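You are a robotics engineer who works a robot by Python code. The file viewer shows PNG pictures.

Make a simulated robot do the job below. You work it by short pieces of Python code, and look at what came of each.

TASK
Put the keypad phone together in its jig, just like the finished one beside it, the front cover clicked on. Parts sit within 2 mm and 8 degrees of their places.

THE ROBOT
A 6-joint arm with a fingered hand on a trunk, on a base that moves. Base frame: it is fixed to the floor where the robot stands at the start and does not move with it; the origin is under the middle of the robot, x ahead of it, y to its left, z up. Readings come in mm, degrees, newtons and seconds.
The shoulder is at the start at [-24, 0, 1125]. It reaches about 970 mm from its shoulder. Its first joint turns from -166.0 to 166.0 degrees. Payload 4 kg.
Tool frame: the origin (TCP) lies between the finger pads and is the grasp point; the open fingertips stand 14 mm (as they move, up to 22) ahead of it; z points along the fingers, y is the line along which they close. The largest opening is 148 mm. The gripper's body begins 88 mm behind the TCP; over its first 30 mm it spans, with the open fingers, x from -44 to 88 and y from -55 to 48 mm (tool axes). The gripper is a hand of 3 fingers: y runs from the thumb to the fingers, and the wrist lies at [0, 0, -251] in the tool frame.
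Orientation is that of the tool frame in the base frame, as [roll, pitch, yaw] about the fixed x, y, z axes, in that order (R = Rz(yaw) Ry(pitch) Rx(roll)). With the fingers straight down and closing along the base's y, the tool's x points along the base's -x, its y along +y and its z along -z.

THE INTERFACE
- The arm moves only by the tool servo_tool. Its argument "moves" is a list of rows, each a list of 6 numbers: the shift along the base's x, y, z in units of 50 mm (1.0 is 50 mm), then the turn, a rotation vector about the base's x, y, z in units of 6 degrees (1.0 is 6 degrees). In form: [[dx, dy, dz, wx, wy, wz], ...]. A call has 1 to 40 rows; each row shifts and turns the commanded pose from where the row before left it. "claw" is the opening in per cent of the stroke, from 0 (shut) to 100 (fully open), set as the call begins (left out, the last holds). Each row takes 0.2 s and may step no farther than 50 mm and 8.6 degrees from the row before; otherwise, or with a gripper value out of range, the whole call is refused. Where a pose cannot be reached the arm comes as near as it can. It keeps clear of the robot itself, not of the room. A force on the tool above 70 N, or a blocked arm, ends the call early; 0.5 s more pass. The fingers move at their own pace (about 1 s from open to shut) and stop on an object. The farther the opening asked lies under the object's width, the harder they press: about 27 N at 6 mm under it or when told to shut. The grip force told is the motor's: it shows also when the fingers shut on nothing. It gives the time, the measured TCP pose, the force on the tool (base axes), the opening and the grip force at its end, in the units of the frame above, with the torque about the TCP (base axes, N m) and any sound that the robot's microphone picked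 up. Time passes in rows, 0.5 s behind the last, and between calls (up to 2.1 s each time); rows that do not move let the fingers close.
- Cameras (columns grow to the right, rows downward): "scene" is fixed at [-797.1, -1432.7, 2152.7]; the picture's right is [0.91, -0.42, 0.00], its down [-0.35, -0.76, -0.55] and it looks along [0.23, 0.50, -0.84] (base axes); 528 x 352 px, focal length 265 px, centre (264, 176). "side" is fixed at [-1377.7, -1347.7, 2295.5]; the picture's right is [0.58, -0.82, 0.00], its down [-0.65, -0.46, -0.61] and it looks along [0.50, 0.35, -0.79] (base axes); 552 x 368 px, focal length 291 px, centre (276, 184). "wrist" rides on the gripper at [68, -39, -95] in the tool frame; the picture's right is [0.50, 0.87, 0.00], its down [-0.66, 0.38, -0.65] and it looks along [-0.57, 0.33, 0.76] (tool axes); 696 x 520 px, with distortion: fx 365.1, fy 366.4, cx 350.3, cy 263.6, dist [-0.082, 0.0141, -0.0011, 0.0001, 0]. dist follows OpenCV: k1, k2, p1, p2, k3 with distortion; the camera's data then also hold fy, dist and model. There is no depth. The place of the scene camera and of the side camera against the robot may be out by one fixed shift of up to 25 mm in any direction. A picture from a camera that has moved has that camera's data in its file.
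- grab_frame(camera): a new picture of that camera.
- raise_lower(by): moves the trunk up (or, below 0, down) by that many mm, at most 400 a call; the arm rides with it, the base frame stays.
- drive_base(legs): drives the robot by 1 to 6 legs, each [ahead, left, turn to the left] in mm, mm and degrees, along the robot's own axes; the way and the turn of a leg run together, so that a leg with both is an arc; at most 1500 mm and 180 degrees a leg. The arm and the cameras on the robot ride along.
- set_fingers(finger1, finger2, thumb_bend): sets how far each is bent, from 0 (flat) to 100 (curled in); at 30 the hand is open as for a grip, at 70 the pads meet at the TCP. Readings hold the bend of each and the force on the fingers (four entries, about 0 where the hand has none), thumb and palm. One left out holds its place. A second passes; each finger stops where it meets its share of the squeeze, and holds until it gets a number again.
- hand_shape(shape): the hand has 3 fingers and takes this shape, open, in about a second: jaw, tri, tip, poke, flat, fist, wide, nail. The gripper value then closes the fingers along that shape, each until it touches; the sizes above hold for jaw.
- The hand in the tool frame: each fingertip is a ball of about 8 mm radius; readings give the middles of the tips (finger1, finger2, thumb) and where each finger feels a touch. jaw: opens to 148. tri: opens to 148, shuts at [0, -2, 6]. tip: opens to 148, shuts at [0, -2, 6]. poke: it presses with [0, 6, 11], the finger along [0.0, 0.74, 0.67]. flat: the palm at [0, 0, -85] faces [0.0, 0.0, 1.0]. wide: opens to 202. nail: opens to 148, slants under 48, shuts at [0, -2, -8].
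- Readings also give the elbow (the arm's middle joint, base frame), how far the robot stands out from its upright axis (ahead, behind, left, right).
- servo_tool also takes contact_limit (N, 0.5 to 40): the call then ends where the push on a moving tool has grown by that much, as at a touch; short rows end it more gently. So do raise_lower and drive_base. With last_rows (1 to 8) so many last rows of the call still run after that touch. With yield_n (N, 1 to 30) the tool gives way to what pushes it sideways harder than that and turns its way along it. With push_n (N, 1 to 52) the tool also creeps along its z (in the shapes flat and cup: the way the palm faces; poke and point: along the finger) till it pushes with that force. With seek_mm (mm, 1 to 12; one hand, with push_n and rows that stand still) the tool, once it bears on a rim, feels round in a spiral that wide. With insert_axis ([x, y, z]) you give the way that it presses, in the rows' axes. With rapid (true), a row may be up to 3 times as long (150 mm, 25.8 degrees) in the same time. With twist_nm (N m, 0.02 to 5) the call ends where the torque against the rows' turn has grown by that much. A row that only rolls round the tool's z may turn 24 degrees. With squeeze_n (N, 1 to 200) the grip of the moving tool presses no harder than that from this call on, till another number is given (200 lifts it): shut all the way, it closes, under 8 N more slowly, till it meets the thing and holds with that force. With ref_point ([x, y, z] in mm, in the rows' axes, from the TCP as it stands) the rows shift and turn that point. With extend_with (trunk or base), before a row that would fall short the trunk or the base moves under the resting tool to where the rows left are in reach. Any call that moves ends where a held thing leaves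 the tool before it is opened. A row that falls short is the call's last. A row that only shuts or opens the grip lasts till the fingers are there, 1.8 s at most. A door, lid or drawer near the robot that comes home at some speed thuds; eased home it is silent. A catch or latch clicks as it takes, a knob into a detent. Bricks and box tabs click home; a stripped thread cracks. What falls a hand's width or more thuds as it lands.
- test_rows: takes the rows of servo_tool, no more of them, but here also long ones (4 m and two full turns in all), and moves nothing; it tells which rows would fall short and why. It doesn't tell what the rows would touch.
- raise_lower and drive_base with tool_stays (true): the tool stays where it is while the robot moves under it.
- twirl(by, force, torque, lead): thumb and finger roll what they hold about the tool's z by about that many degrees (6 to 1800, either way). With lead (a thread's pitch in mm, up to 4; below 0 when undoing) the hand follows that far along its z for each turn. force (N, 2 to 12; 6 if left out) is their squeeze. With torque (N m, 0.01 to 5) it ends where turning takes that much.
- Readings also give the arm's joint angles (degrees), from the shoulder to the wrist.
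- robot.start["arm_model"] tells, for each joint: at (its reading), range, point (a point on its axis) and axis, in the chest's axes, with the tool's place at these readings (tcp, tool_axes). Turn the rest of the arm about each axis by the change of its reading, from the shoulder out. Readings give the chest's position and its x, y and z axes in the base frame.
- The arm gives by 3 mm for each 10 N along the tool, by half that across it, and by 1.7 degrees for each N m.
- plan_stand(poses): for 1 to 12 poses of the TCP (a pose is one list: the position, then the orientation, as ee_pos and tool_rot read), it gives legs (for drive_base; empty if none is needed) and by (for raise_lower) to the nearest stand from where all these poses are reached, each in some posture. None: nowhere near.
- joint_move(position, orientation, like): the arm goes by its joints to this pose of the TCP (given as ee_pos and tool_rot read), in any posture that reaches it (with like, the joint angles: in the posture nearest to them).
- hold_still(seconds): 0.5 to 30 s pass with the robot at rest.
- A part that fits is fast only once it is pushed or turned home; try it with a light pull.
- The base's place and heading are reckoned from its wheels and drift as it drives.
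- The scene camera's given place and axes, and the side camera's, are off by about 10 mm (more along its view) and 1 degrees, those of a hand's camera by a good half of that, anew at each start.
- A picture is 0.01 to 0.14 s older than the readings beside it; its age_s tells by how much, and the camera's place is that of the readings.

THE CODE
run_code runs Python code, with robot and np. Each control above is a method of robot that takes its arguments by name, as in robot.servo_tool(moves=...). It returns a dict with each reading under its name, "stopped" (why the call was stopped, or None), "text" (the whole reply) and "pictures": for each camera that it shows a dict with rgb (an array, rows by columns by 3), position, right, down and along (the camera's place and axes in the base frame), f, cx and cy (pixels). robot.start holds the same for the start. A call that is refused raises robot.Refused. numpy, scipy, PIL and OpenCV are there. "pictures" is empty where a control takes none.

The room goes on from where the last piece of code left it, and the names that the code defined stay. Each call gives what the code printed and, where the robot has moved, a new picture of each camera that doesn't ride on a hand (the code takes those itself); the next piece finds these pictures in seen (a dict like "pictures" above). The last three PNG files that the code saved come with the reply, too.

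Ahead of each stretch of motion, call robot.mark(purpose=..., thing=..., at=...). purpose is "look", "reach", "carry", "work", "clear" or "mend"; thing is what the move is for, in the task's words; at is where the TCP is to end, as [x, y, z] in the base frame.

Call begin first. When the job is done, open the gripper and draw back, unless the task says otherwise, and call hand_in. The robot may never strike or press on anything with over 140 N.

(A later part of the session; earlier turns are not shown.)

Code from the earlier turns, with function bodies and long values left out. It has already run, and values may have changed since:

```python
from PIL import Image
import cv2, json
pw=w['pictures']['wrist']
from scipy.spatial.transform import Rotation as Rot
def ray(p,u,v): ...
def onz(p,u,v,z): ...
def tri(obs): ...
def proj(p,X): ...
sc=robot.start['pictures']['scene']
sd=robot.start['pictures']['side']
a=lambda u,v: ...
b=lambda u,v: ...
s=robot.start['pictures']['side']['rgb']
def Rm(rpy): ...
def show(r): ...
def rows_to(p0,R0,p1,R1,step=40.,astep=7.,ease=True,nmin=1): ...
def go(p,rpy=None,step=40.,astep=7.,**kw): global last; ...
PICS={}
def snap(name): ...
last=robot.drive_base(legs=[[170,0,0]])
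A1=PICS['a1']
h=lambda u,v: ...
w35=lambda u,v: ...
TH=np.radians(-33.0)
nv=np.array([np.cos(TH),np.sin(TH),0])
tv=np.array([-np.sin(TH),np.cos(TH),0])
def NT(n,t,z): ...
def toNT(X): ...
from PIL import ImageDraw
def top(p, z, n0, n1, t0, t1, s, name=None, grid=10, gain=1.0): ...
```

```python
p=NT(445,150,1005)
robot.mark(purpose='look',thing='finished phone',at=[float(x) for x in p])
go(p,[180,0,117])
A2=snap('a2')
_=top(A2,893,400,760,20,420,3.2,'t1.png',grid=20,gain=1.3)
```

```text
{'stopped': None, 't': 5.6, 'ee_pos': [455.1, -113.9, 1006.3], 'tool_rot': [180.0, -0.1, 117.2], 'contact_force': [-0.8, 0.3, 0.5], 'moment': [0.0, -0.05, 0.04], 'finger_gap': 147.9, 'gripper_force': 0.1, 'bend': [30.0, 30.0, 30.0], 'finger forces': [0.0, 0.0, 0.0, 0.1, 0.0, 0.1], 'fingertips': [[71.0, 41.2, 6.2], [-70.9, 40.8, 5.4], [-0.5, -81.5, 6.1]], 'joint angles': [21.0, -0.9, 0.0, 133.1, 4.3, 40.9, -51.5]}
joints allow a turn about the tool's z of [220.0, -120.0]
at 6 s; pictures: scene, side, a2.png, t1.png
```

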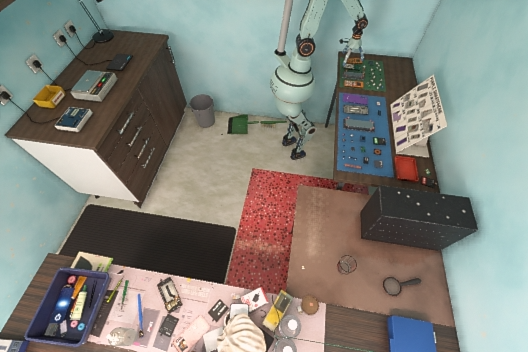

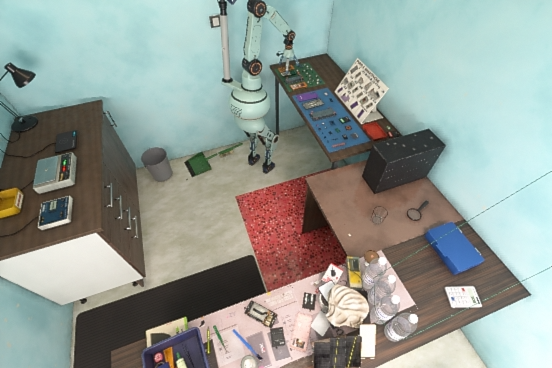

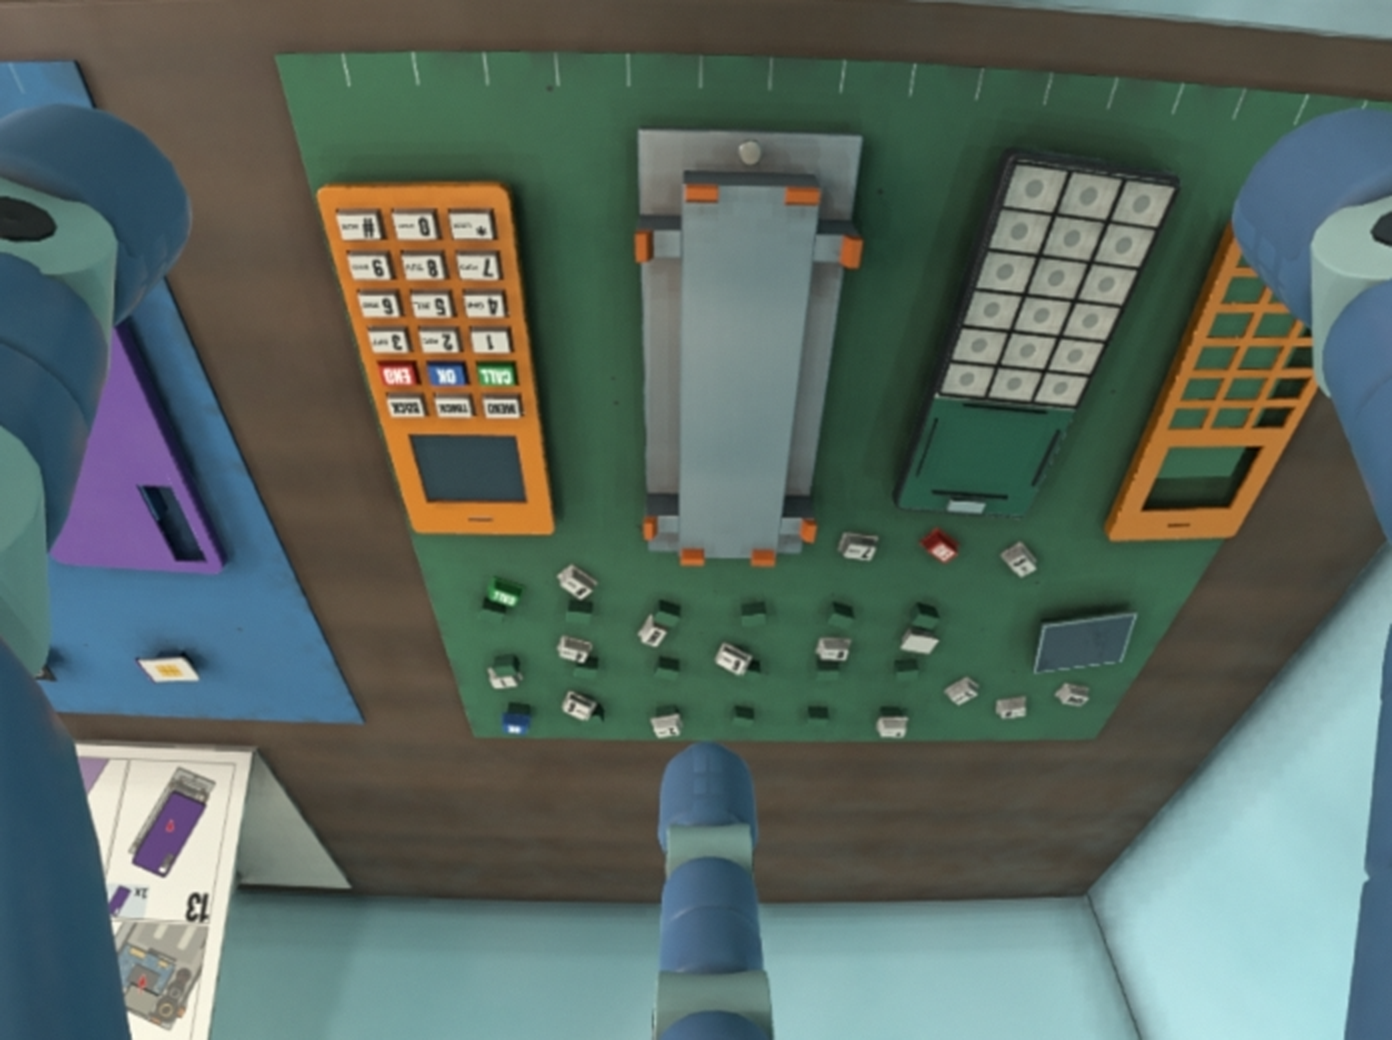

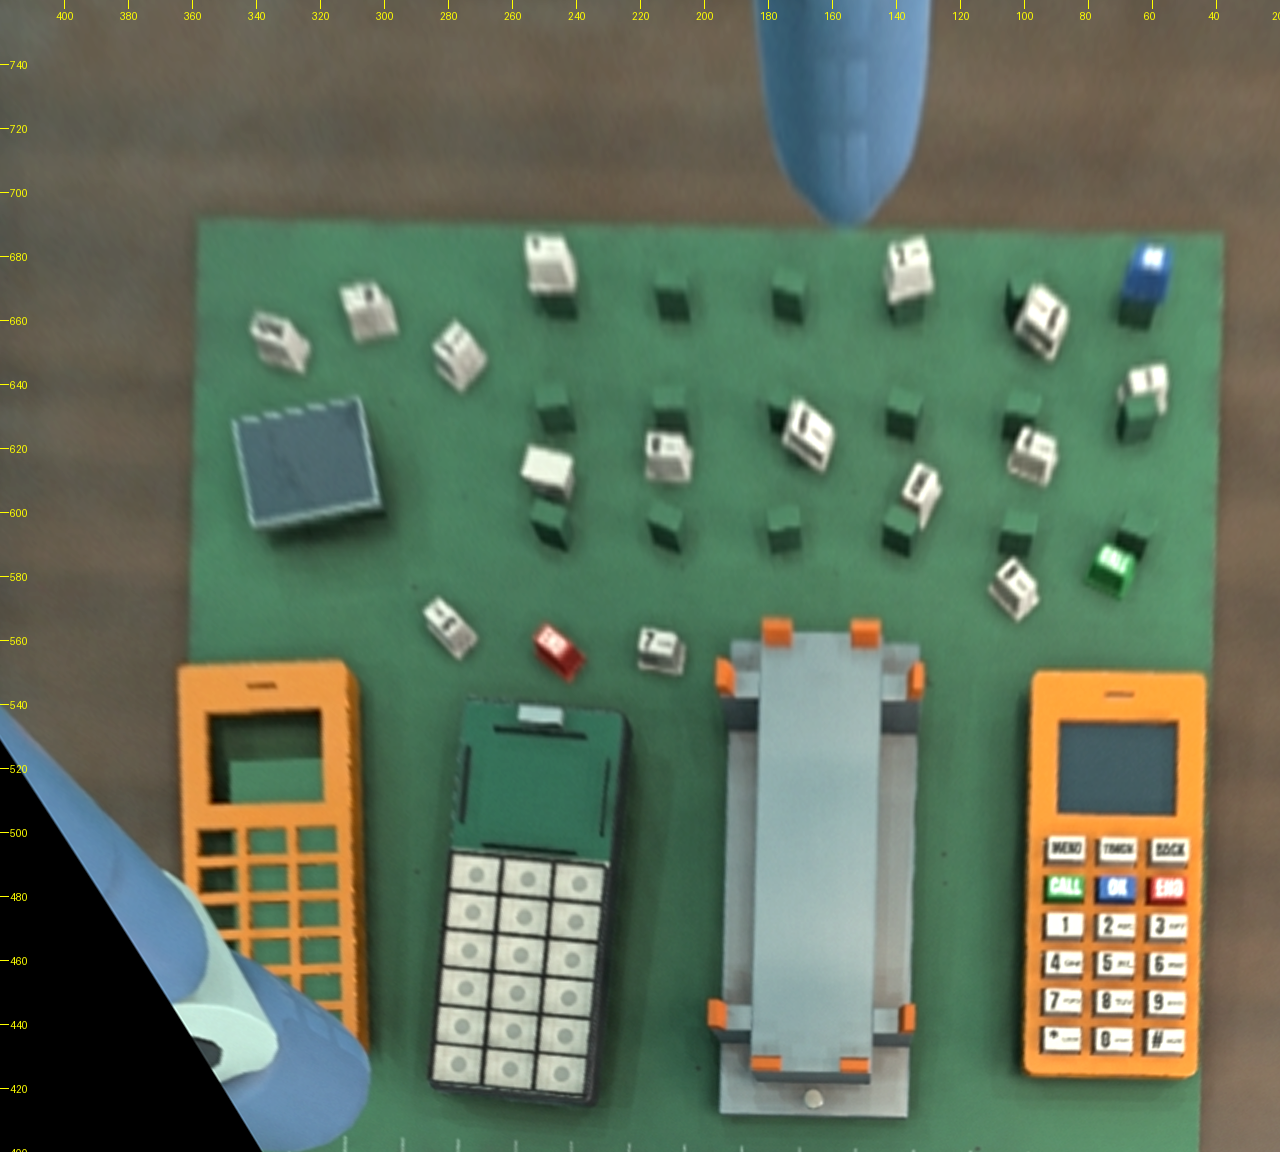

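```python
def crop(p,u0,v0,u1,v1,s,name,gain=1.3,grid=10,pts=None):
    im=cv2.resize(p['rgb'][v0:v1,u0:u1],None,fx=s,fy=s,interpolation=cv2.INTER_CUBIC)
    im=np.clip(im*gain,0,255).astype(np.uint8)
    I=Image.fromarray(im);d=ImageDraw.Draw(I)
    if grid:
        for v in range(int(np.ceil(v0/grid)*grid),v1,grid):
            y=(v-v0+.5)*s;d.line([0,y,8,y],fill='yellow');d.text((10,y-5),str(v),fill='yellow')
        for u in range(int(np.ceil(u0/grid)*grid),u1,grid):
            x=(u-u0+.5)*s;d.line([x,0,x,8],fill='yellow');d.text((x-8,10),str(u),fill='yellow')
    if pts is not None:
        for u,v in pts:
            x=(u-u0+.5)*s;y=(v-v0+.5)*s;d.line([x-3,y,x+3,y],fill='red');d.line([x,y-3,x,y+3],fill='red')
    if name: I.save(name)
    return I
crop(A2,300,50,610,300,4,'c1.png')
crop(A1,260,0,590,260,4,'c2.png')
print(A1['position'],A1['ee'],A1['rot'],A2['position'],A2['ee'],A2['rot'])
for P in (pw,A1,A2):
    if 'ee' not in P: P['ee']=np.array(robot.start['ee_pos']);P['rot']=np.array(robot.start['tool_rot'])
    R=Rm(P['rot']).as_matrix()
    with np.printoptions(precision=4):
        print(R.T@(P['position']-P['ee']),R.T@P['right'],R.T@P['down'],R.T@P['along'])
```

```text
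[ 417.5 -135.8 1123.3] [ 495.5 -141.1 1028.9] [-179.8    0.1  147. ] [ 392.   -72.4 1101. ] [ 455.1 -113.9 1006.3] [180.   -0.1 117.2]
[ 65.033  -38.9    -95.7136] [ 0.4996  0.8663 -0.0012] [-0.657   0.3779 -0.6523] [-0.5646  0.3266  0.7581]
[ 68.138  -38.3666 -94.3857] [ 0.5006  0.8656 -0.0011] [-0.6545  0.3778 -0.6549] [-0.5665  0.3286  0.7557]
[ 65.9188 -37.1526 -94.5851] [0.4978 0.8673 0.0005] [-0.6566  0.3772 -0.6531] [-0.5667  0.3248  0.7572]
at 6 s; pictures: c1.png, c2.png
```

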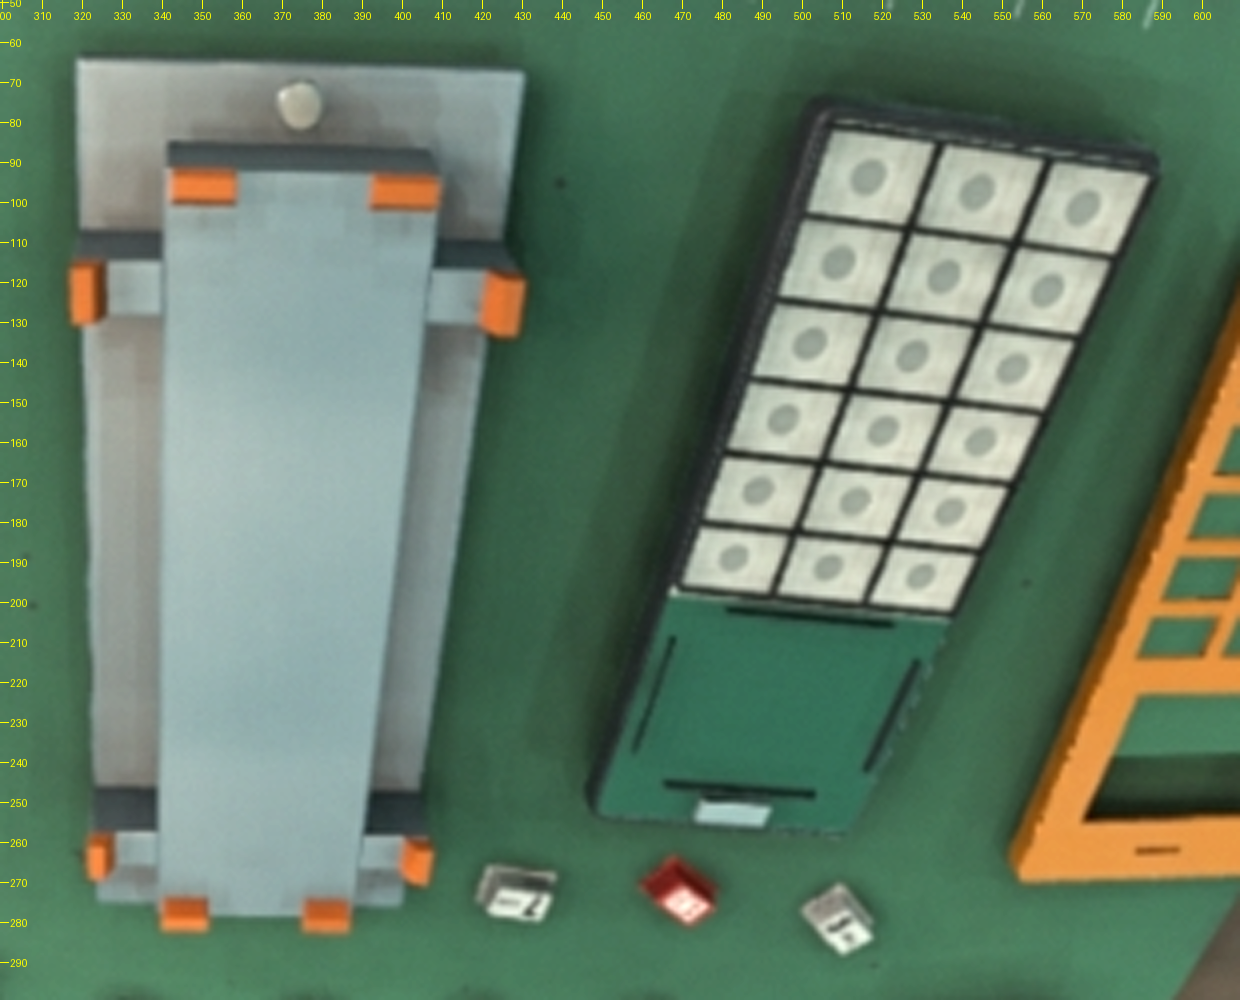

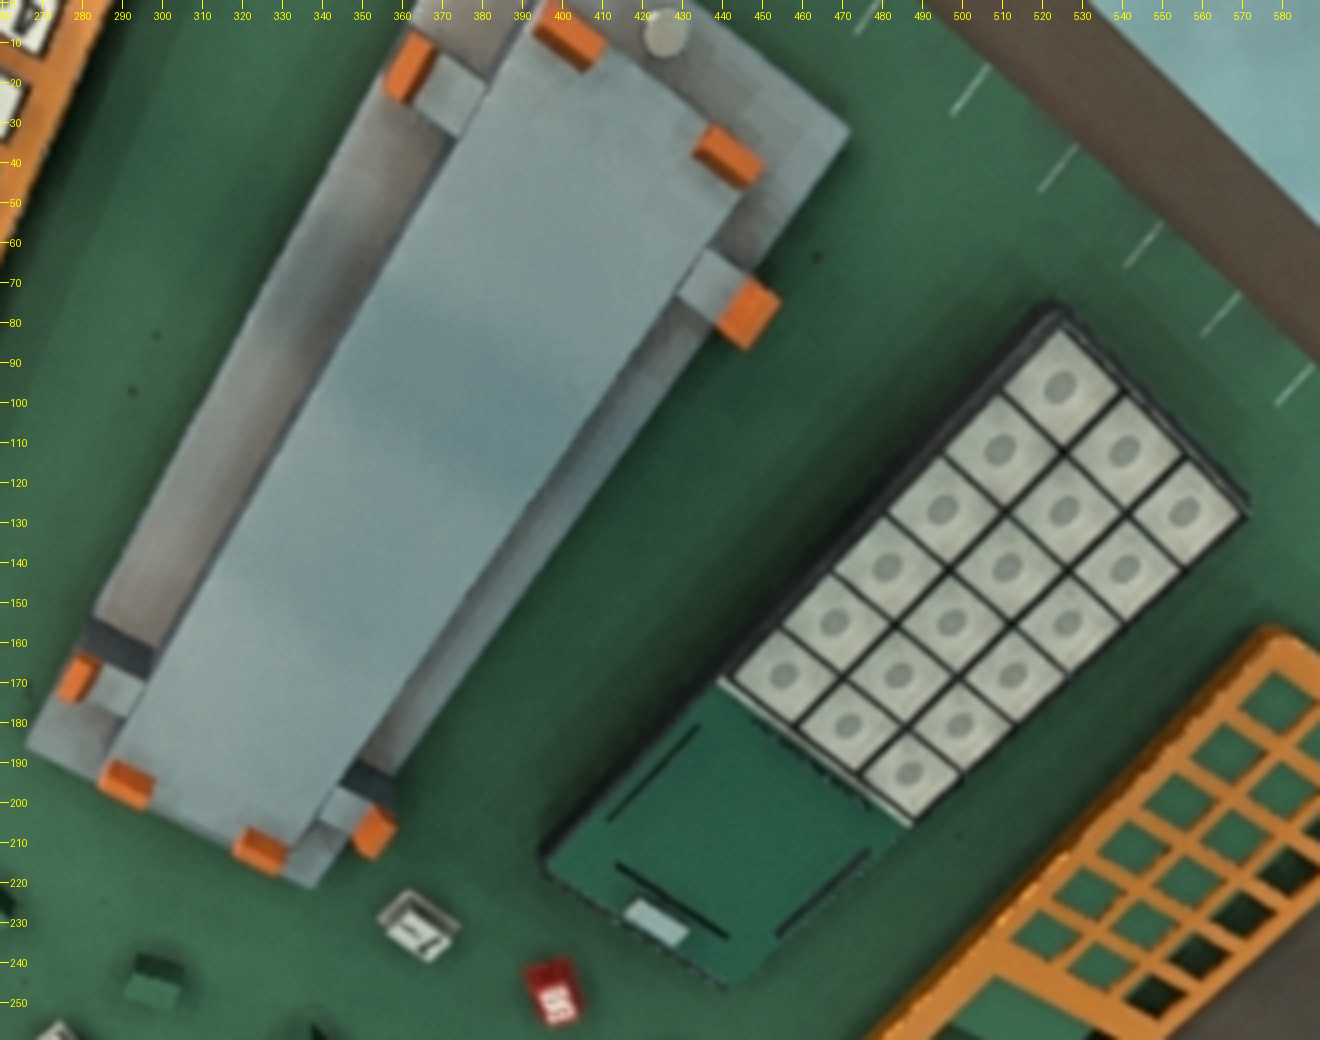

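```python
from scipy.optimize import least_squares
def snapavg(name,n=4,save=True):
    ps=[robot.grab_frame(camera='wrist')['pictures']['wrist'] for i in range(n)]
    p=dict(ps[0]);st=np.stack([q['rgb'].astype(np.float32) for q in ps])
    p['rgb']=np.round(st.mean(0)).astype(np.uint8);p['ee']=np.array(last['ee_pos']);p['rot']=np.array(last['tool_rot']);p['tips']=np.array(last['fingertips'])
    p['sd']=float(st.std(0).mean());p['poses']=[q['position'] for q in ps]
    PICS[name]=p
    if save: Image.fromarray(p['rgb']).resize((1392,1040),Image.LANCZOS).save(name+'.png')
    return p
import time
t0=time.time();A2b=snapavg('a2b',4,False);print(time.time()-t0,A2b['sd'],A2b['poses'],np.abs(A2b['rgb'].astype(float)-A2['rgb']).mean())
def blob(p,u,v,r=6,dark=True):
    g=p['rgb'].astype(float).mean(2)
    for it in range(6):
        ui,vi=int(round(u)),int(round(v));R=int(r)+2
        sub=g[vi-R:vi+R+1,ui-R:ui+R+1];V,U=np.mgrid[vi-R:vi+R+1,ui-R:ui+R+1]
        m=(U-u)**2+(V-v)**2<=r*r
        s=sub if not dark else -sub
        lo,hi=np.percentile(s[m],[25,95]);w=np.clip((s-lo)/(hi-lo)-.25,0,.6)*m
        u,v=(w*U).sum()/w.sum(),(w*V).sum()/w.sum()
    return u,v
def H4(src,dst): return cv2.getPerspectiveTransform(np.float32(src),np.float32(dst))
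def domes(p,c,r):
    H=H4([(0,0),(0,2),(5,0),(5,2)],c);out={}
    for i in range(6):
        for j in range(3):
            u,v=cv2.perspectiveTransform(np.float32([[[i,j]]]),H)[0,0]
            out[(i,j)]=blob(p,u,v,r)
    return out
# row 0 = next to display; col 0 = left (+t)
d2=domes(A2b,[(529.5,193.5),(482.7,189),(570,101.5),(516.7,93.5)],5.5)
d1=domes(A1,[(486.7,193),(455,168),(555.3,127.5),(524.3,96.3)],5.5)
for k in d1:
    X,e=tri([(A1,*d1[k]),(A2b,*d2[k])]);print(k,toNT(X),e)
crop(A2b,300,330,400,440,9,'c1.png');crop(A2b,0,30,120,200,6,'c2.png')
```

```text
2.772217035293579 4.491440296173096 [array([ 392. ,  -72.4, 1101. ]), array([ 392. ,  -72.4, 1101. ]), array([ 392. ,  -72.4, 1101. ]), array([ 392. ,  -72.4, 1101. ])] 6.095700707338638
(0, 0) [494.8 278.1 876.2] [2.29, 2.29]
(0, 1) [493.3 260.7 876.1] [2.32, 2.32]
(0, 2) [491.6 243.3 876.2] [2.44, 2.44]
(1, 0) [482.  279.  876.5] [2.34, 2.34]
(1, 1) [480.5 261.8 876.3] [2.34, 2.34]
(1, 2) [478.9 244.6 875.9] [2.43, 2.43]
(2, 0) [469.2 280.4 876.1] [2.32, 2.32]
(2, 1) [467.7 263.  876.1] [2.37, 2.37]
(2, 2) [466.  245.6 876.2] [2.45, 2.45]
(3, 0) [456.4 281.2 876.6] [2.34, 2.34]
(3, 1) [454.7 263.9 876.6] [2.4, 2.4]
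(3, 2) [453.2 246.9 876.1] [2.47, 2.47]
(4, 0) [443.6 282.4 876.6] [2.39, 2.39]
(4, 1) [442.  265.3 876.3] [2.41, 2.41]
(4, 2) [440.5 248.1 876.1] [2.46, 2.46]
(5, 0) [430.8 283.3 877. ] [2.43, 2.43]
(5, 1) [429.2 266.2 876.8] [2.44, 2.44]
(5, 2) [427.7 249.2 876.2] [2.49, 2.49]
at 6 s; pictures: c1.png, c2.png
```

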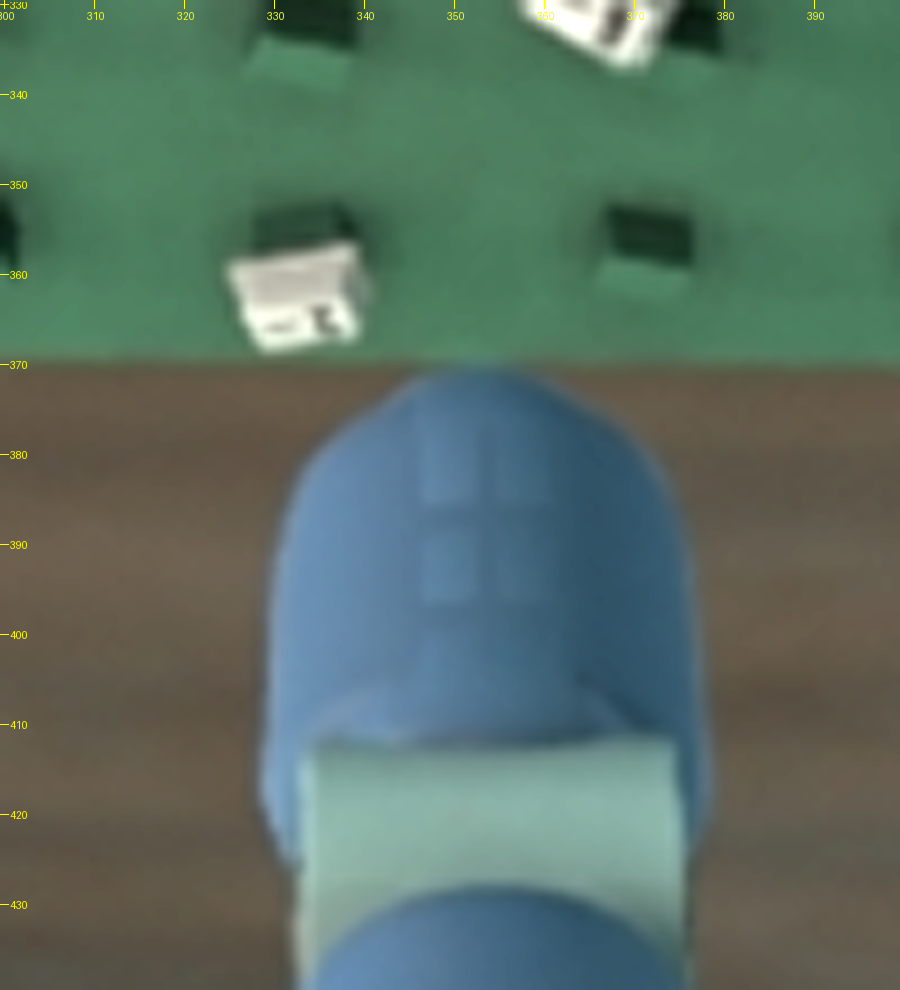

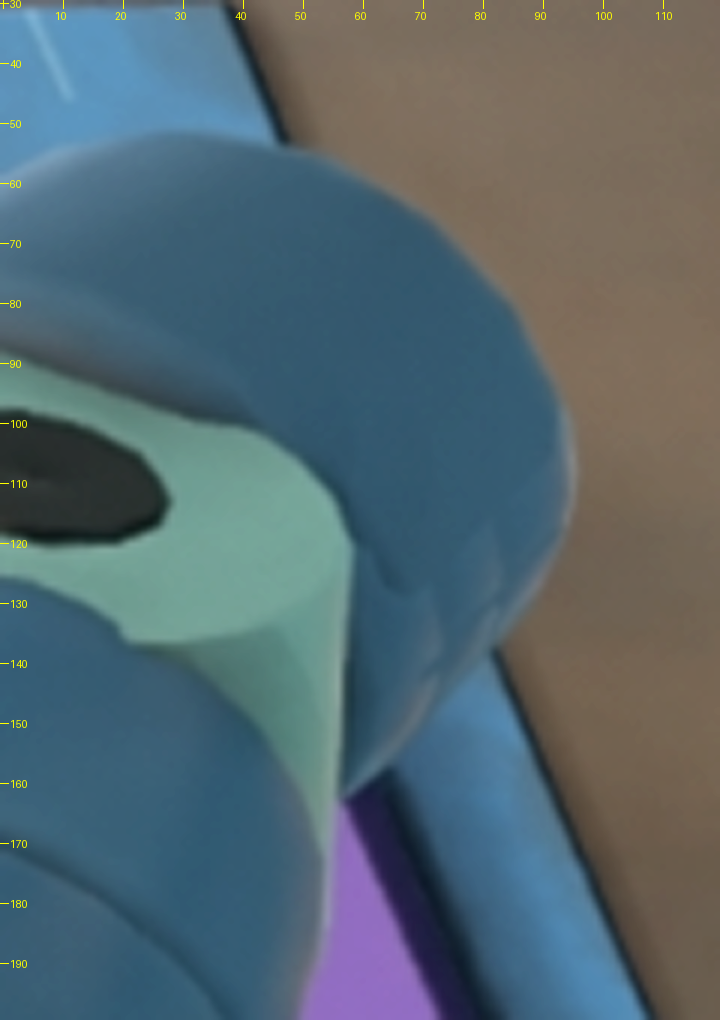

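```python
PICS['w0']=pw
R0=Rm(A2['rot']).as_matrix()
CP0=np.array([68.,-39,-95])
al=np.array([-.566,.3268,.757]);al/=np.linalg.norm(al);rt=np.array([.5,np.sqrt(3)/2,0]);rt-=al*(rt@al);rt/=np.linalg.norm(rt);dn=np.cross(al,rt)
CR0=np.stack([rt,dn,al],1)
def nominal(p):
    Rc=np.stack([p['right'],p['down'],p['along']],1);u,s,vt=np.linalg.svd(Rc);Rc=u@vt
    Rt=Rc@CR0.T
    return np.array(p['position'])-Rt@CP0,Rt
for k in ('w0','a1','a2'):
    a_,b_=nominal(PICS[k]);print(k,a_,Rot.from_matrix(b_).as_euler('xyz',degrees=True).round(2).tolist(),PICS[k]['ee'],PICS[k]['rot'])
def cam(pos,Rc,src=A2):
    return dict(position=pos,right=Rc[:,0],down=Rc[:,1],along=Rc[:,2],f=src['f'],fy=src['fy'],cx=src['cx'],cy=src['cy'],dist=src['dist'])
ct=cam(CP0,CR0)
tips=np.array(last['fingertips'])
pts=[]
for c in tips:
    d=c-CP0;d/=np.linalg.norm(d);e1=np.cross(d,[0,0,1]);e1/=np.linalg.norm(e1);e2=np.cross(d,e1)
    pts+=list(proj(ct,[c+8*(np.cos(a_)*e1+np.sin(a_)*e2) for a_ in np.linspace(0,2*np.pi,24)]+[c]))
crop(A2b,0,0,696,520,2,'c1.png',grid=50,pts=pts)
crop(pw,0,120,290,330,5,'c2.png')
```

```text
w0 [ 317.9  142.8 1112.5] [179.99, -0.02, 179.97] [ 315.1  142.7 1111.9] [180.    0.1 180. ]
a1 [ 495.9 -140.3 1028.4] [-179.9, 0.16, 147.04] [ 495.5 -141.1 1028.9] [-179.8    0.1  147. ]
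a2 [ 457.5 -115.1 1005.8] [-179.96, -0.11, 117.05] [ 455.1 -113.9 1006.3] [180.   -0.1 117.2]
at 6 s; pictures: c1.png, c2.png
```

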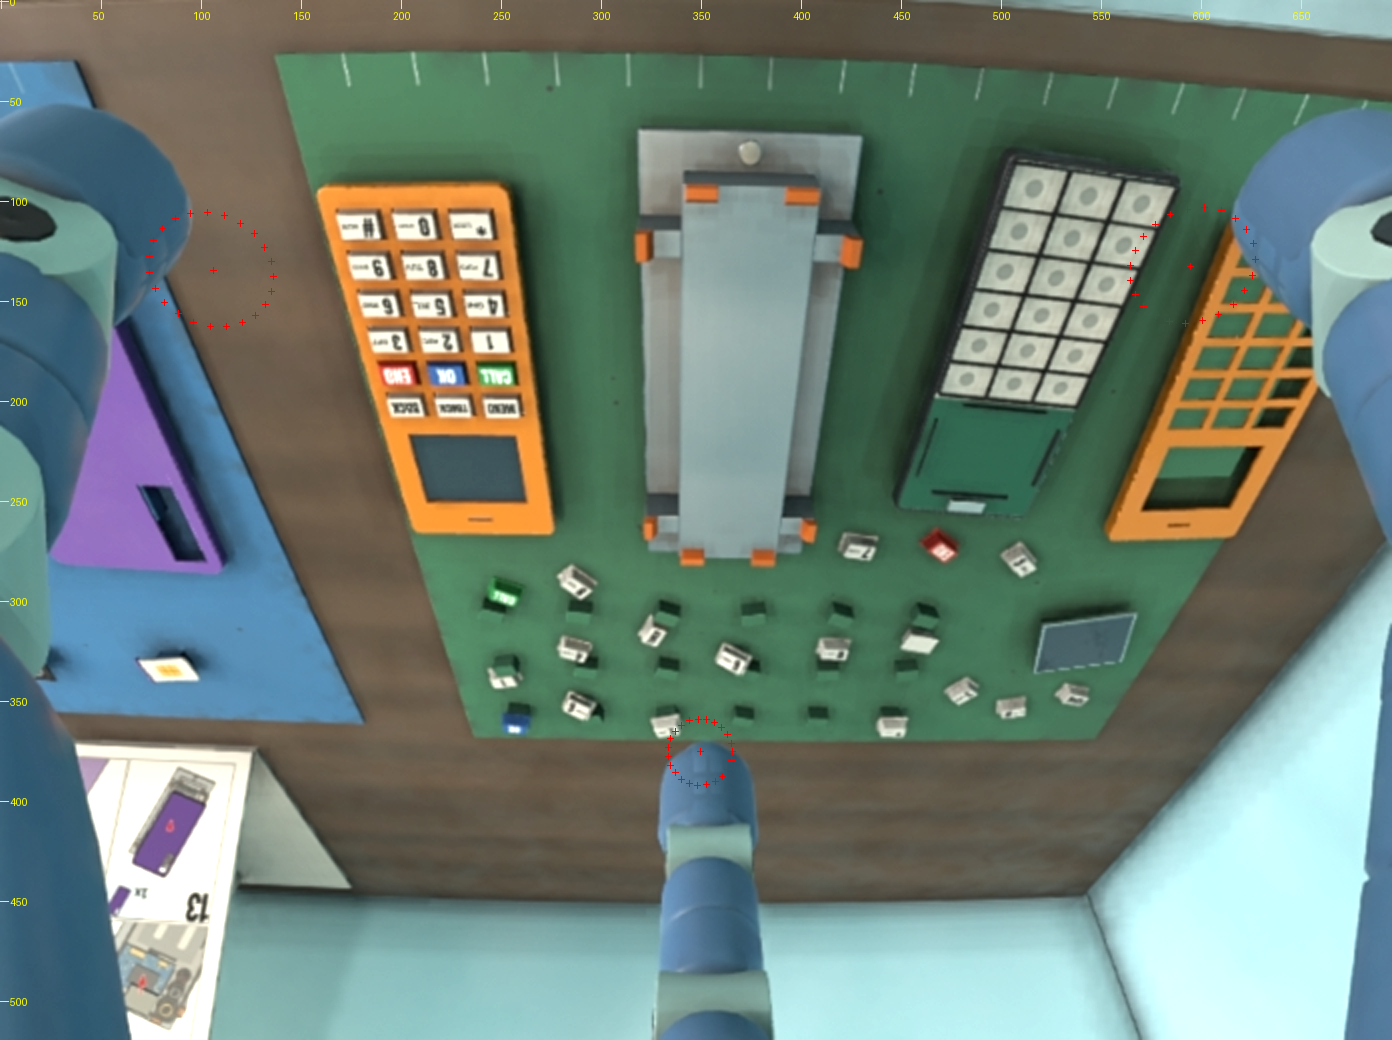

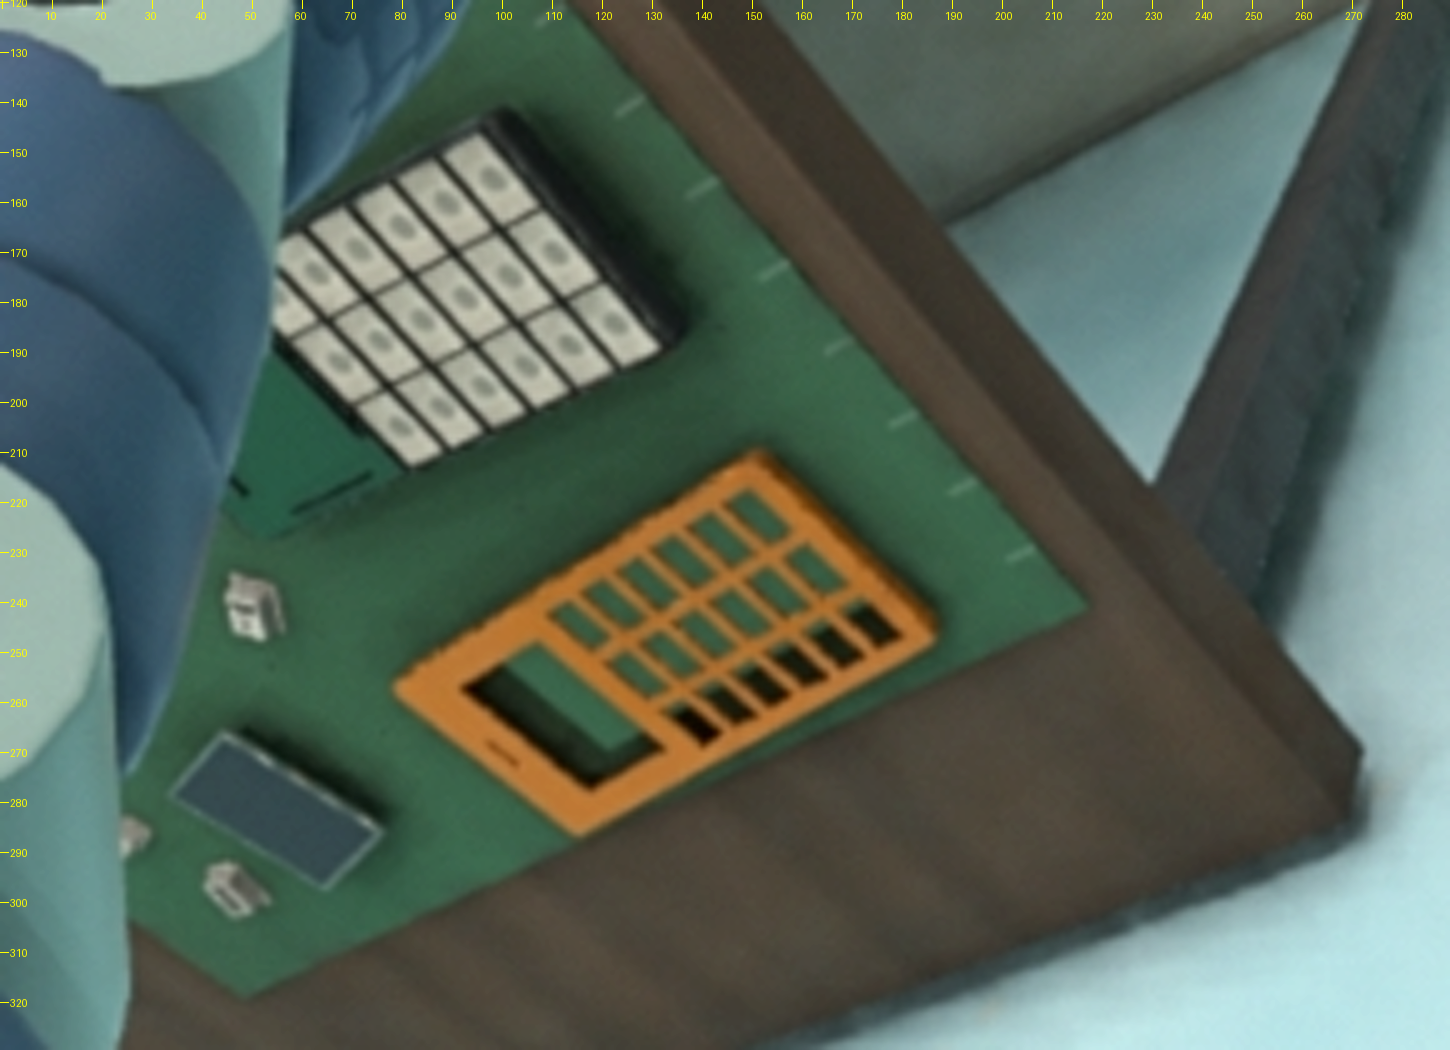

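```python
OBS={}  # name -> {pic:(u,v)}
def add(name,pic,uv): OBS.setdefault(name,{})[pic]=tuple(float(x) for x in uv)
for k in d1: add('d%d%d'%k,'a1',d1[k]);add('d%d%d'%k,'a2b',d2[k])
H=H4([(5,2),(5,0),(0,0),(0,1)][:3]+[(1,2)],[(98.3,155),(122.7,184.3),(79.7,204.8),(62.8,174)])
for i in range(6):
    for j in range(3):
        if (i,j)==(0,2): continue
        u,v=cv2.perspectiveTransform(np.float32([[[i,j]]]),H)[0,0]
        add('d%d%d'%(i,j),'w0',blob(pw,u,v,3.3))
add('matFL','w0',(49,319));add('matFL','a1',h(822,742));add('matFL','a2b',h(1096,738))
add('matFR','a1',h(213,513));add('matFR','a2b',h(474,737))
add('dispFL','w0',(64.3,297.5));add('dispFL','a1',h(885,672));add('dispFL','a2b',h(1124,662))
add('dispNL','w0',(76.3,285.5));add('dispNL','a1',h(918,631));add('dispNL','a2b',h(1137,614))
add('dispFR','w0',(33.3,278.2));add('dispFR','a1',h(813,662));add('dispFR','a2b',h(1034,673))
add('dispNR','w0',(44.3,265.5));add('dispNR','a1',h(846,610));add('dispNR','a2b',h(1043,622))
add('covslot','w0',(100,270));add('covslot','a1',blob(A1,*h(988,563),4));add('covslot','a2b',blob(A2b,*h(1178,525),6))
add('finslot','a1',blob(A1,*h(375,245),8));add('finslot','a2b',blob(A2b,*h(480,520),7))
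add('speck1','a1',blob(A1,463.3,63.7,3));add('speck1','a2b',blob(A2b,439.3,95,3))
add('speck2','a1',blob(A1,298.3,83,3));add('speck2','a2b',blob(A2b,305.5,188.7,3))
add('speck3','a1',blob(A1,292.3,97,3));add('speck3','a2b',blob(A2b,307.5,200.7,3))
add('jigNL','a1',(472,32));add('jigNL','a2b',(430.5,67.2))
add('jigFR','a1',(265.5,186));add('jigFR','a2b',(323,274.8))
add('jigFL','a1',(337.3,221.6));add('jigFL','a2b',(400,276))
add('tabFL','a1',h(757,885));add('tabFL','a2b',h(1088,896))
HE=np.zeros(6)
POSE={}
def campose(tp,tR,he):
    return cam(tp+tR@(CP0+CR0@he[:3]),tR@CR0@Rot.from_rotvec(he[3:],degrees=True).as_matrix())
def prior(k):
    p=PICS[k];a_,Rt=nominal(p)
    return (a_+p['ee'])/2,Rt
def BA(pics,extra=None,he0=None,verbose=True):
    names=[n for n,o in OBS.items() if sum(k in pics for k in o)>=2]
    he0=HE if he0 is None else he0
    pr={k:prior(k) for k in pics}
    X0=[tri([(campose(*pr[k],he0),*uv) for k,uv in OBS[n].items() if k in pics])[0] for n in names]
    idx={k:[(i,OBS[n][k]) for i,n in enumerate(names) if k in OBS[n]] for k in pics}
    def unpack(x):
        he=x[:6];ps={}
        for i,k in enumerate(pics):
            d=x[6+6*i:12+6*i];ps[k]=(pr[k][0]+d[:3],Rot.from_rotvec(d[3:],degrees=True).as_matrix()@pr[k][1])
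        return he,ps,x[6+6*len(pics):].reshape(-1,3)
    def f(x):
        he,ps,X=unpack(x);r=[he/np.array([6,6,20,.7,.7,.7])]
        for i,k in enumerate(pics):
            d=x[6+6*i:12+6*i]
            r.append(d/(np.array([4,4,1,.1,.1,.6]) if k=='w0' else np.array([.9,.9,.9,.1,.1,.1])))
            if idx[k]:
                r.append(((proj(campose(*ps[k],he),X[[a for a,b in idx[k]]])-np.array([b for a,b in idx[k]]))/.35).ravel())
        if extra: r.append(extra(he,ps,dict(zip(names,X))))
        return np.concatenate(r)
    s=least_squares(f,np.r_[he0,np.zeros(6*len(pics)),np.ravel(X0)],loss='soft_l1',f_scale=2)
    he,ps,X=unpack(s.x)
    cov=np.linalg.inv(s.jac.T@s.jac)
    if verbose:
      with np.printoptions(precision=2):
        print('he',he,'sd',np.sqrt(np.diag(cov))[:6],'cost',s.cost,len(s.fun))
        for i,k in enumerate(pics):
            e=np.linalg.norm(proj(campose(*ps[k],he),X[[a for a,b in idx[k]]])-np.array([b for a,b in idx[k]]),axis=1) if idx[k] else np.zeros(1)
            print(k,s.x[6+6*i:12+6*i],'rms',np.sqrt((e**2).mean()).round(2),[names[idx[k][j][0]] for j in np.where(e>1)[0]])
    return he,ps,dict(zip(names,X))
he,ps,XW=BA(['w0','a1','a2b'])
for n in XW: print(n,toNT(XW[n]))
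```

```text
he [-1.18  1.75 17.69  0.73  0.21  0.28] sd [2.21 5.83 7.73 0.38 0.36 0.4 ] cost 114.72429024297882 202
w0 [ 1.15 -1.38  0.31 -0.05  0.03  0.72] rms 1.11 ['d00', 'd01', 'd10', 'd11', 'd12', 'd22', 'dispNR']
a1 [ 0.    0.25  0.37  0.04 -0.04 -0.06] rms 0.55 ['dispFR']
a2b [-0.06 -0.18 -0.64 -0.    0.01  0.04] rms 0.49 ['dispFR', 'dispNR']
d00 [501.2 276.9 868.3]
d01 [500.  260.3 867.5]
d02 [497.3 242.  870.6]
d10 [489.  278.4 867.8]
d11 [487.3 261.1 868.4]
d12 [485.6 244.2 868.3]
d20 [475.7 277.9 871.2]
d21 [474.1 261.1 871.1]
d22 [473.  245.3 868.5]
d30 [463.4 278.9 871.4]
d31 [461.7 262.2 871.4]
d32 [460.  245.2 872.1]
d40 [450.9 280.  871.9]
d41 [449.3 263.1 872.1]
d42 [447.6 246.2 872.4]
d50 [438.6 281.2 871.9]
d51 [436.9 264.2 872.3]
d52 [435.3 247.4 872.5]
matFL [747.6 389.  845.9]
matFR [737.1  22.3 847.8]
dispFL [658.1 363.6 861.6]
dispNL [623.9 357.2 860.9]
dispFR [667.6 321.2 860.6]
dispNR [628.2 313.  862.3]
covslot [569.3 353.1 861.6]
finslot [562.8  64.3 864.6]
speck1 [441.6 207.1 855.6]
speck2 [506.5 120.9 853.1]
speck3 [516.6 121.3 853.2]
jigNL [424.9 198.8 859.2]
jigFR [586.1 129.9 856.9]
jigFL [588.3 195.1 856. ]
tabFL [846.5 399.7 898.4]
at 6 s; pictures: none, as the robot has not moved
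```

```python
man={(5,2):(494,178),(5,1):(554,254),(5,0):(616,324),(4,2):(449,202),(4,1):(509,276),(4,0):(571,346),(3,2):(402,227),(3,1):(466,299),(3,0):(527,367),(2,2):(358,250),(2,1):(423,320),(2,0):(484,388),(1,2):(316,272),(1,1):(381,342),(1,0):(442,408),(0,1):(341,363),(0,0):(401,427)}
for k,(x,y) in man.items(): add('d%d%d'%k,'w0',(x/5-.5,120+y/5-.5))
for n in ('dispFR','dispNR'): OBS.pop(n)
OBS.pop('tabFL')
# fingertip silhouettes
g=A2b['rgb'].astype(float)
def sil(p,c,angs,r0,r1):
    im=cv2.GaussianBlur(p['rgb'].astype(np.float32),(0,0),.7);out=[]
    for a_ in angs:
        rs=np.arange(r0,r1,.25);u=(c[0]+rs*np.cos(np.radians(a_))).astype(np.float32);v=(c[1]+rs*np.sin(np.radians(a_))).astype(np.float32)
        s=cv2.remap(im,u[None],v[None],cv2.INTER_LINEAR)[0]
        d=np.linalg.norm(s[4:]-s[:-4],axis=1);i=d.argmax()+2;out.append((u[i],v[i]))
    return np.array(out)
sT=sil(pw,(60,107),np.arange(-50,41,10),25,50);s1=sil(pw,(652,108),180-np.arange(-50,41,10),25,50);s2=sil(pw,(353,388),np.arange(-120,-59,10),12,26)
def tipres(he,S=None):
    c=campose(np.zeros(3),np.eye(3),he);r=[]
    for s,t in ((s1,tips[0]),(s2,tips[1]),(sT,tips[2])):
        for u,v in s:
            o,d=ray(c,u,v);w=t-o;r.append(np.linalg.norm(w-d*(w@d)))
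    return np.array(r)
def flat(X):
    z=np.array([X['d%d%d'%(i,j)][2] for i in range(6) for j in range(3)]);m=np.array([X[n][2] for n in ('matFL','matFR','speck1','speck2','speck3')])
    return np.r_[(z-z.mean())/.2,(m-m.mean())/.2]
he,ps,XW=BA(['w0','a1','a2b'],lambda he,ps,X:flat(X))
print(tipres(he))
def ex(he,ps,X):
    return np.r_[flat(X),(tipres(he)-8.3)/1.2]
he,ps,XW=BA(['w0','a1','a2b'],ex,he0=he)
print(tipres(he))
for n in XW: print(n,toNT(XW[n]))
ct=campose(np.zeros(3),np.eye(3),he);pts=[]
for c in tips:
    d=c-ct['position'];d/=np.linalg.norm(d);e1=np.cross(d,[0,0,1]);e1/=np.linalg.norm(e1);e2=np.cross(d,e1)
    pts+=list(proj(ct,[c+8*(np.cos(a_)*e1+np.sin(a_)*e2) for a_ in np.linspace(0,2*np.pi,24)]+[c]))
crop(pw,0,0,696,520,2,'c1.png',grid=50,pts=pts)
```

```text
he [-0.87  1.55 15.58 -0.    0.21  0.23] sd [2.18 5.79 7.56 0.22 0.35 0.4 ] cost 11.408142811352583 209
w0 [ 0.27 -0.22 -0.02 -0.   -0.04  0.04] rms 0.21 []
a1 [ 0.04  0.1   0.43 -0.01  0.02  0.  ] rms 0.15 []
a2b [-0.05 -0.09 -0.42  0.05 -0.01 -0.  ] rms 0.18 []
[ 6.2  5.4  4.7  4.3  4.3  4.3  4.4  4.9  5.7  6.8  5.2  5.1  5.3  5.4
  5.9  6.2  6.6 11.1 10.6 10.4 10.4  6.8  6.6  6.2  6.2  6.2  6.5]
he [-3.41  1.21 20.29  0.26  0.67 -0.36] sd [0.6  0.63 0.53 0.19 0.25 0.26] cost 18.76172074700693 236
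w0 [-3.65 -2.96 -0.01 -0.   -0.03 -0.08] rms 0.21 []
a1 [-0.2  -0.01  0.37  0.03  0.01  0.  ] rms 0.17 []
a2b [ 0.37  0.15 -0.36 -0.   -0.02 -0.01] rms 0.19 []
[ 8.8  8.5  8.4  8.4  8.6  8.6  8.4  8.4  8.4  8.8  7.6  7.6  7.8  7.7
  7.9  7.9  8.   9.8  9.7  9.9 10.3  7.3  7.5  7.5  7.9  8.1  8.4]
d00 [502.  275.3 869.7]
d01 [500.8 258.5 869.6]
d02 [499.4 241.6 869.7]
d10 [489.8 276.3 869.7]
d11 [488.5 259.5 869.7]
d12 [487.  242.6 869.7]
d20 [477.4 277.4 869.7]
d21 [476.  260.5 869.7]
d22 [474.6 243.6 869.7]
d30 [465.1 278.3 869.7]
d31 [463.6 261.5 869.7]
d32 [462.2 244.6 869.7]
d40 [452.7 279.5 869.7]
d41 [451.3 262.5 869.7]
d42 [449.8 245.7 869.6]
d50 [440.3 280.5 869.7]
d51 [438.9 263.5 869.7]
d52 [437.5 246.7 869.6]
matFL [739.5 385.8 852.9]
matFR [736.2  27.5 852.9]
dispFL [654.8 361.9 865.2]
dispNL [621.8 355.8 863.5]
covslot [568.7 352.  862.9]
finslot [566.2  65.6 865.6]
speck1 [444.5 206.4 852.9]
speck2 [510.1 120.9 852.9]
speck3 [520.1 121.4 852.9]
jigNL [427.8 197.6 857.2]
jigFR [588.5 130.9 858.2]
jigFL [590.  195.7 857. ]
at 6 s; pictures: c1.png
```

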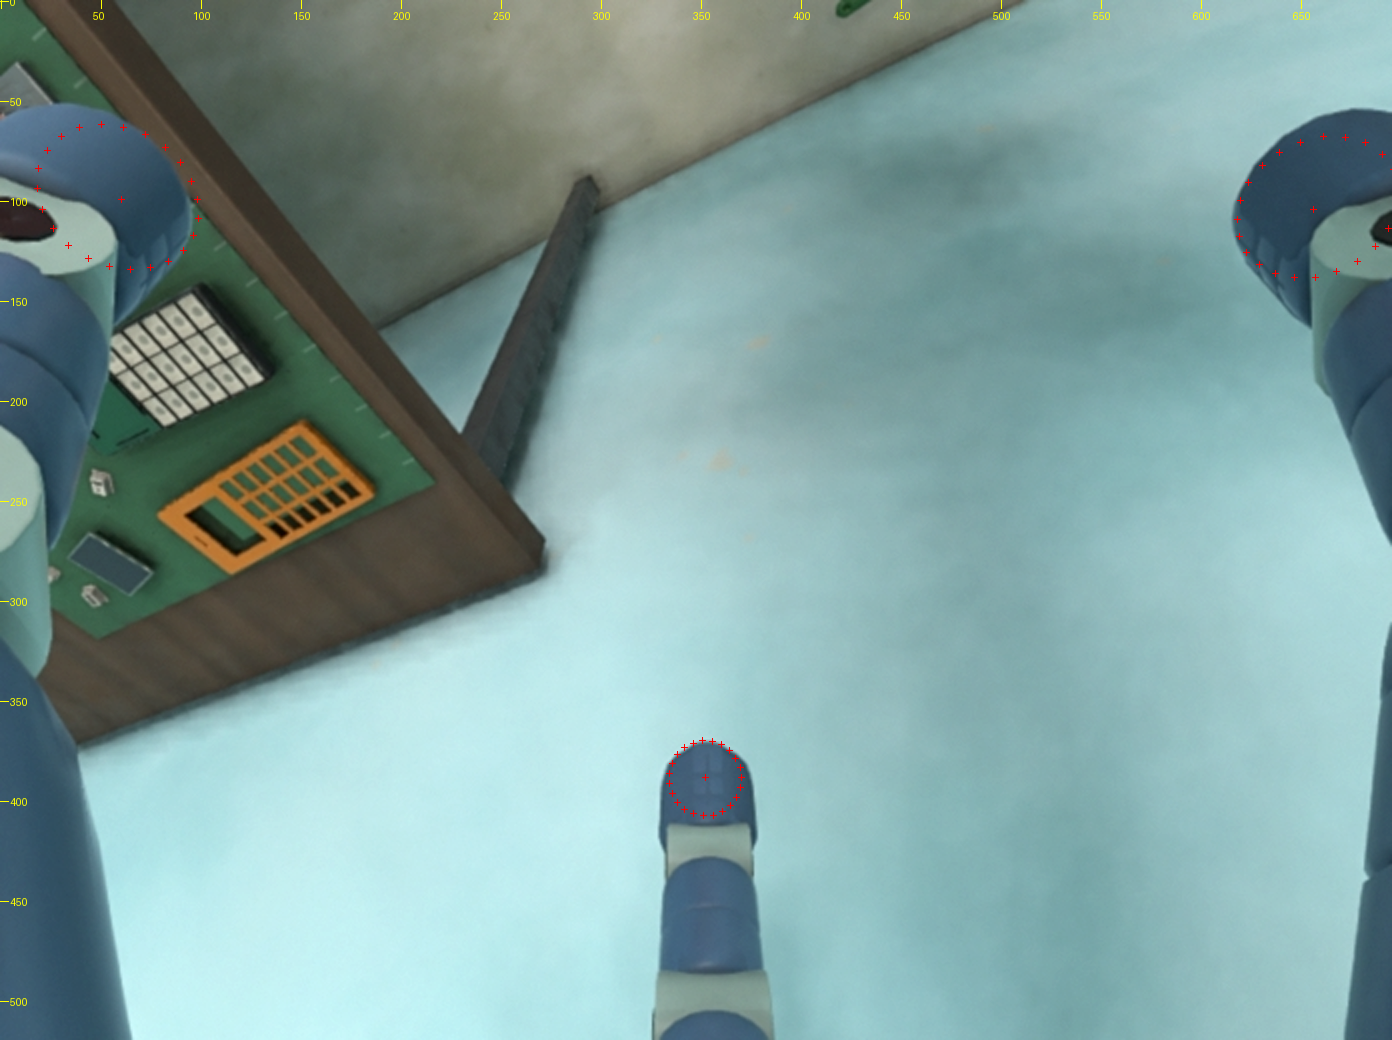

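```python
HE=he.copy()
def setpose(k,tp,tR):
    p=PICS[k];p.setdefault('orig',{a:p[a] for a in ('position','right','down','along')});POSE[k]=(tp,tR)
def C(k):
    c=campose(*POSE[k],HE);c['rgb']=PICS[k]['rgb'];return c
for k in ps: POSE[k]=ps[k]
def planez(k1,k2,n0,n1,t0,t1,zs,s=2):
    out=[]
    for z in zs:
        a_=top(C(k1),z,n0,n1,t0,t1,s).astype(float);b_=top(C(k2),z,n0,n1,t0,t1,s).astype(float)
        a_=a_-cv2.GaussianBlur(a_,(0,0),5);b_=b_-cv2.GaussianBlur(b_,(0,0),5)
        out.append((a_*b_).sum()/np.sqrt((a_*a_).sum()*(b_*b_).sum()))
    return zs[int(np.argmax(out))].round(1),round(max(out),2)
zs=np.arange(850,885,.25)
print('pad',planez('a1','a2b',440,500,245,277,zs))
print('board',planez('a1','a2b',520,560,240,275,zs))
print('fin disp',planez('a1','a2b',525,562,45,88,zs))
print('fin keys',planez('a1','a2b',495,518,50,90,zs))
print('cover',planez('a1','a2b',520,575,330,375,zs))
for nm,p1,p2 in (('arm NL a',(436.5,61.8),(407,116)),('arm NL b',(428.7,73.5),(406.5,129.2)),('arm NR a',(381,20.5),(339.8,115)),('arm NR b',(373.5,33.3),(339.5,128)),('arm FR',(297,168.5),(339,257.3)),('arm FL',(344,195.5),(390.3,257.8))):
    X,e=tri([(C('a1'),*p1),(C('a2b'),*p2)]);print(nm,toNT(X),e)
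i1=top(C('a2b'),868,420,610,110,310,5.5,'t1.png',grid=10,gain=1.3)
i1=top(C('a1'),868,420,610,110,310,5.5,'t2.png',grid=10,gain=1.6)
```

```text
pad (np.float64(870.5), np.float64(0.96))
board (np.float64(870.5), np.float64(0.95))
fin disp (np.float64(864.8), np.float64(0.97))
fin keys (np.float64(867.2), np.float64(0.94))
cover (np.float64(862.2), np.float64(0.96))
arm NL a [451.5 184.8 872.4] [0.4, 0.4]
arm NL b [459.2 185.2 872.1] [0.17, 0.17]
arm NR a [451.  145.4 873. ] [0.19, 0.19]
arm NR b [458.5 145.2 873.4] [0.17, 0.17]
arm FR [554.8 144.3 875.3] [0.25, 0.25]
arm FL [558.4 183.8 871.5] [0.2, 0.2]
at 6 s; pictures: t1.png, t2.png
```

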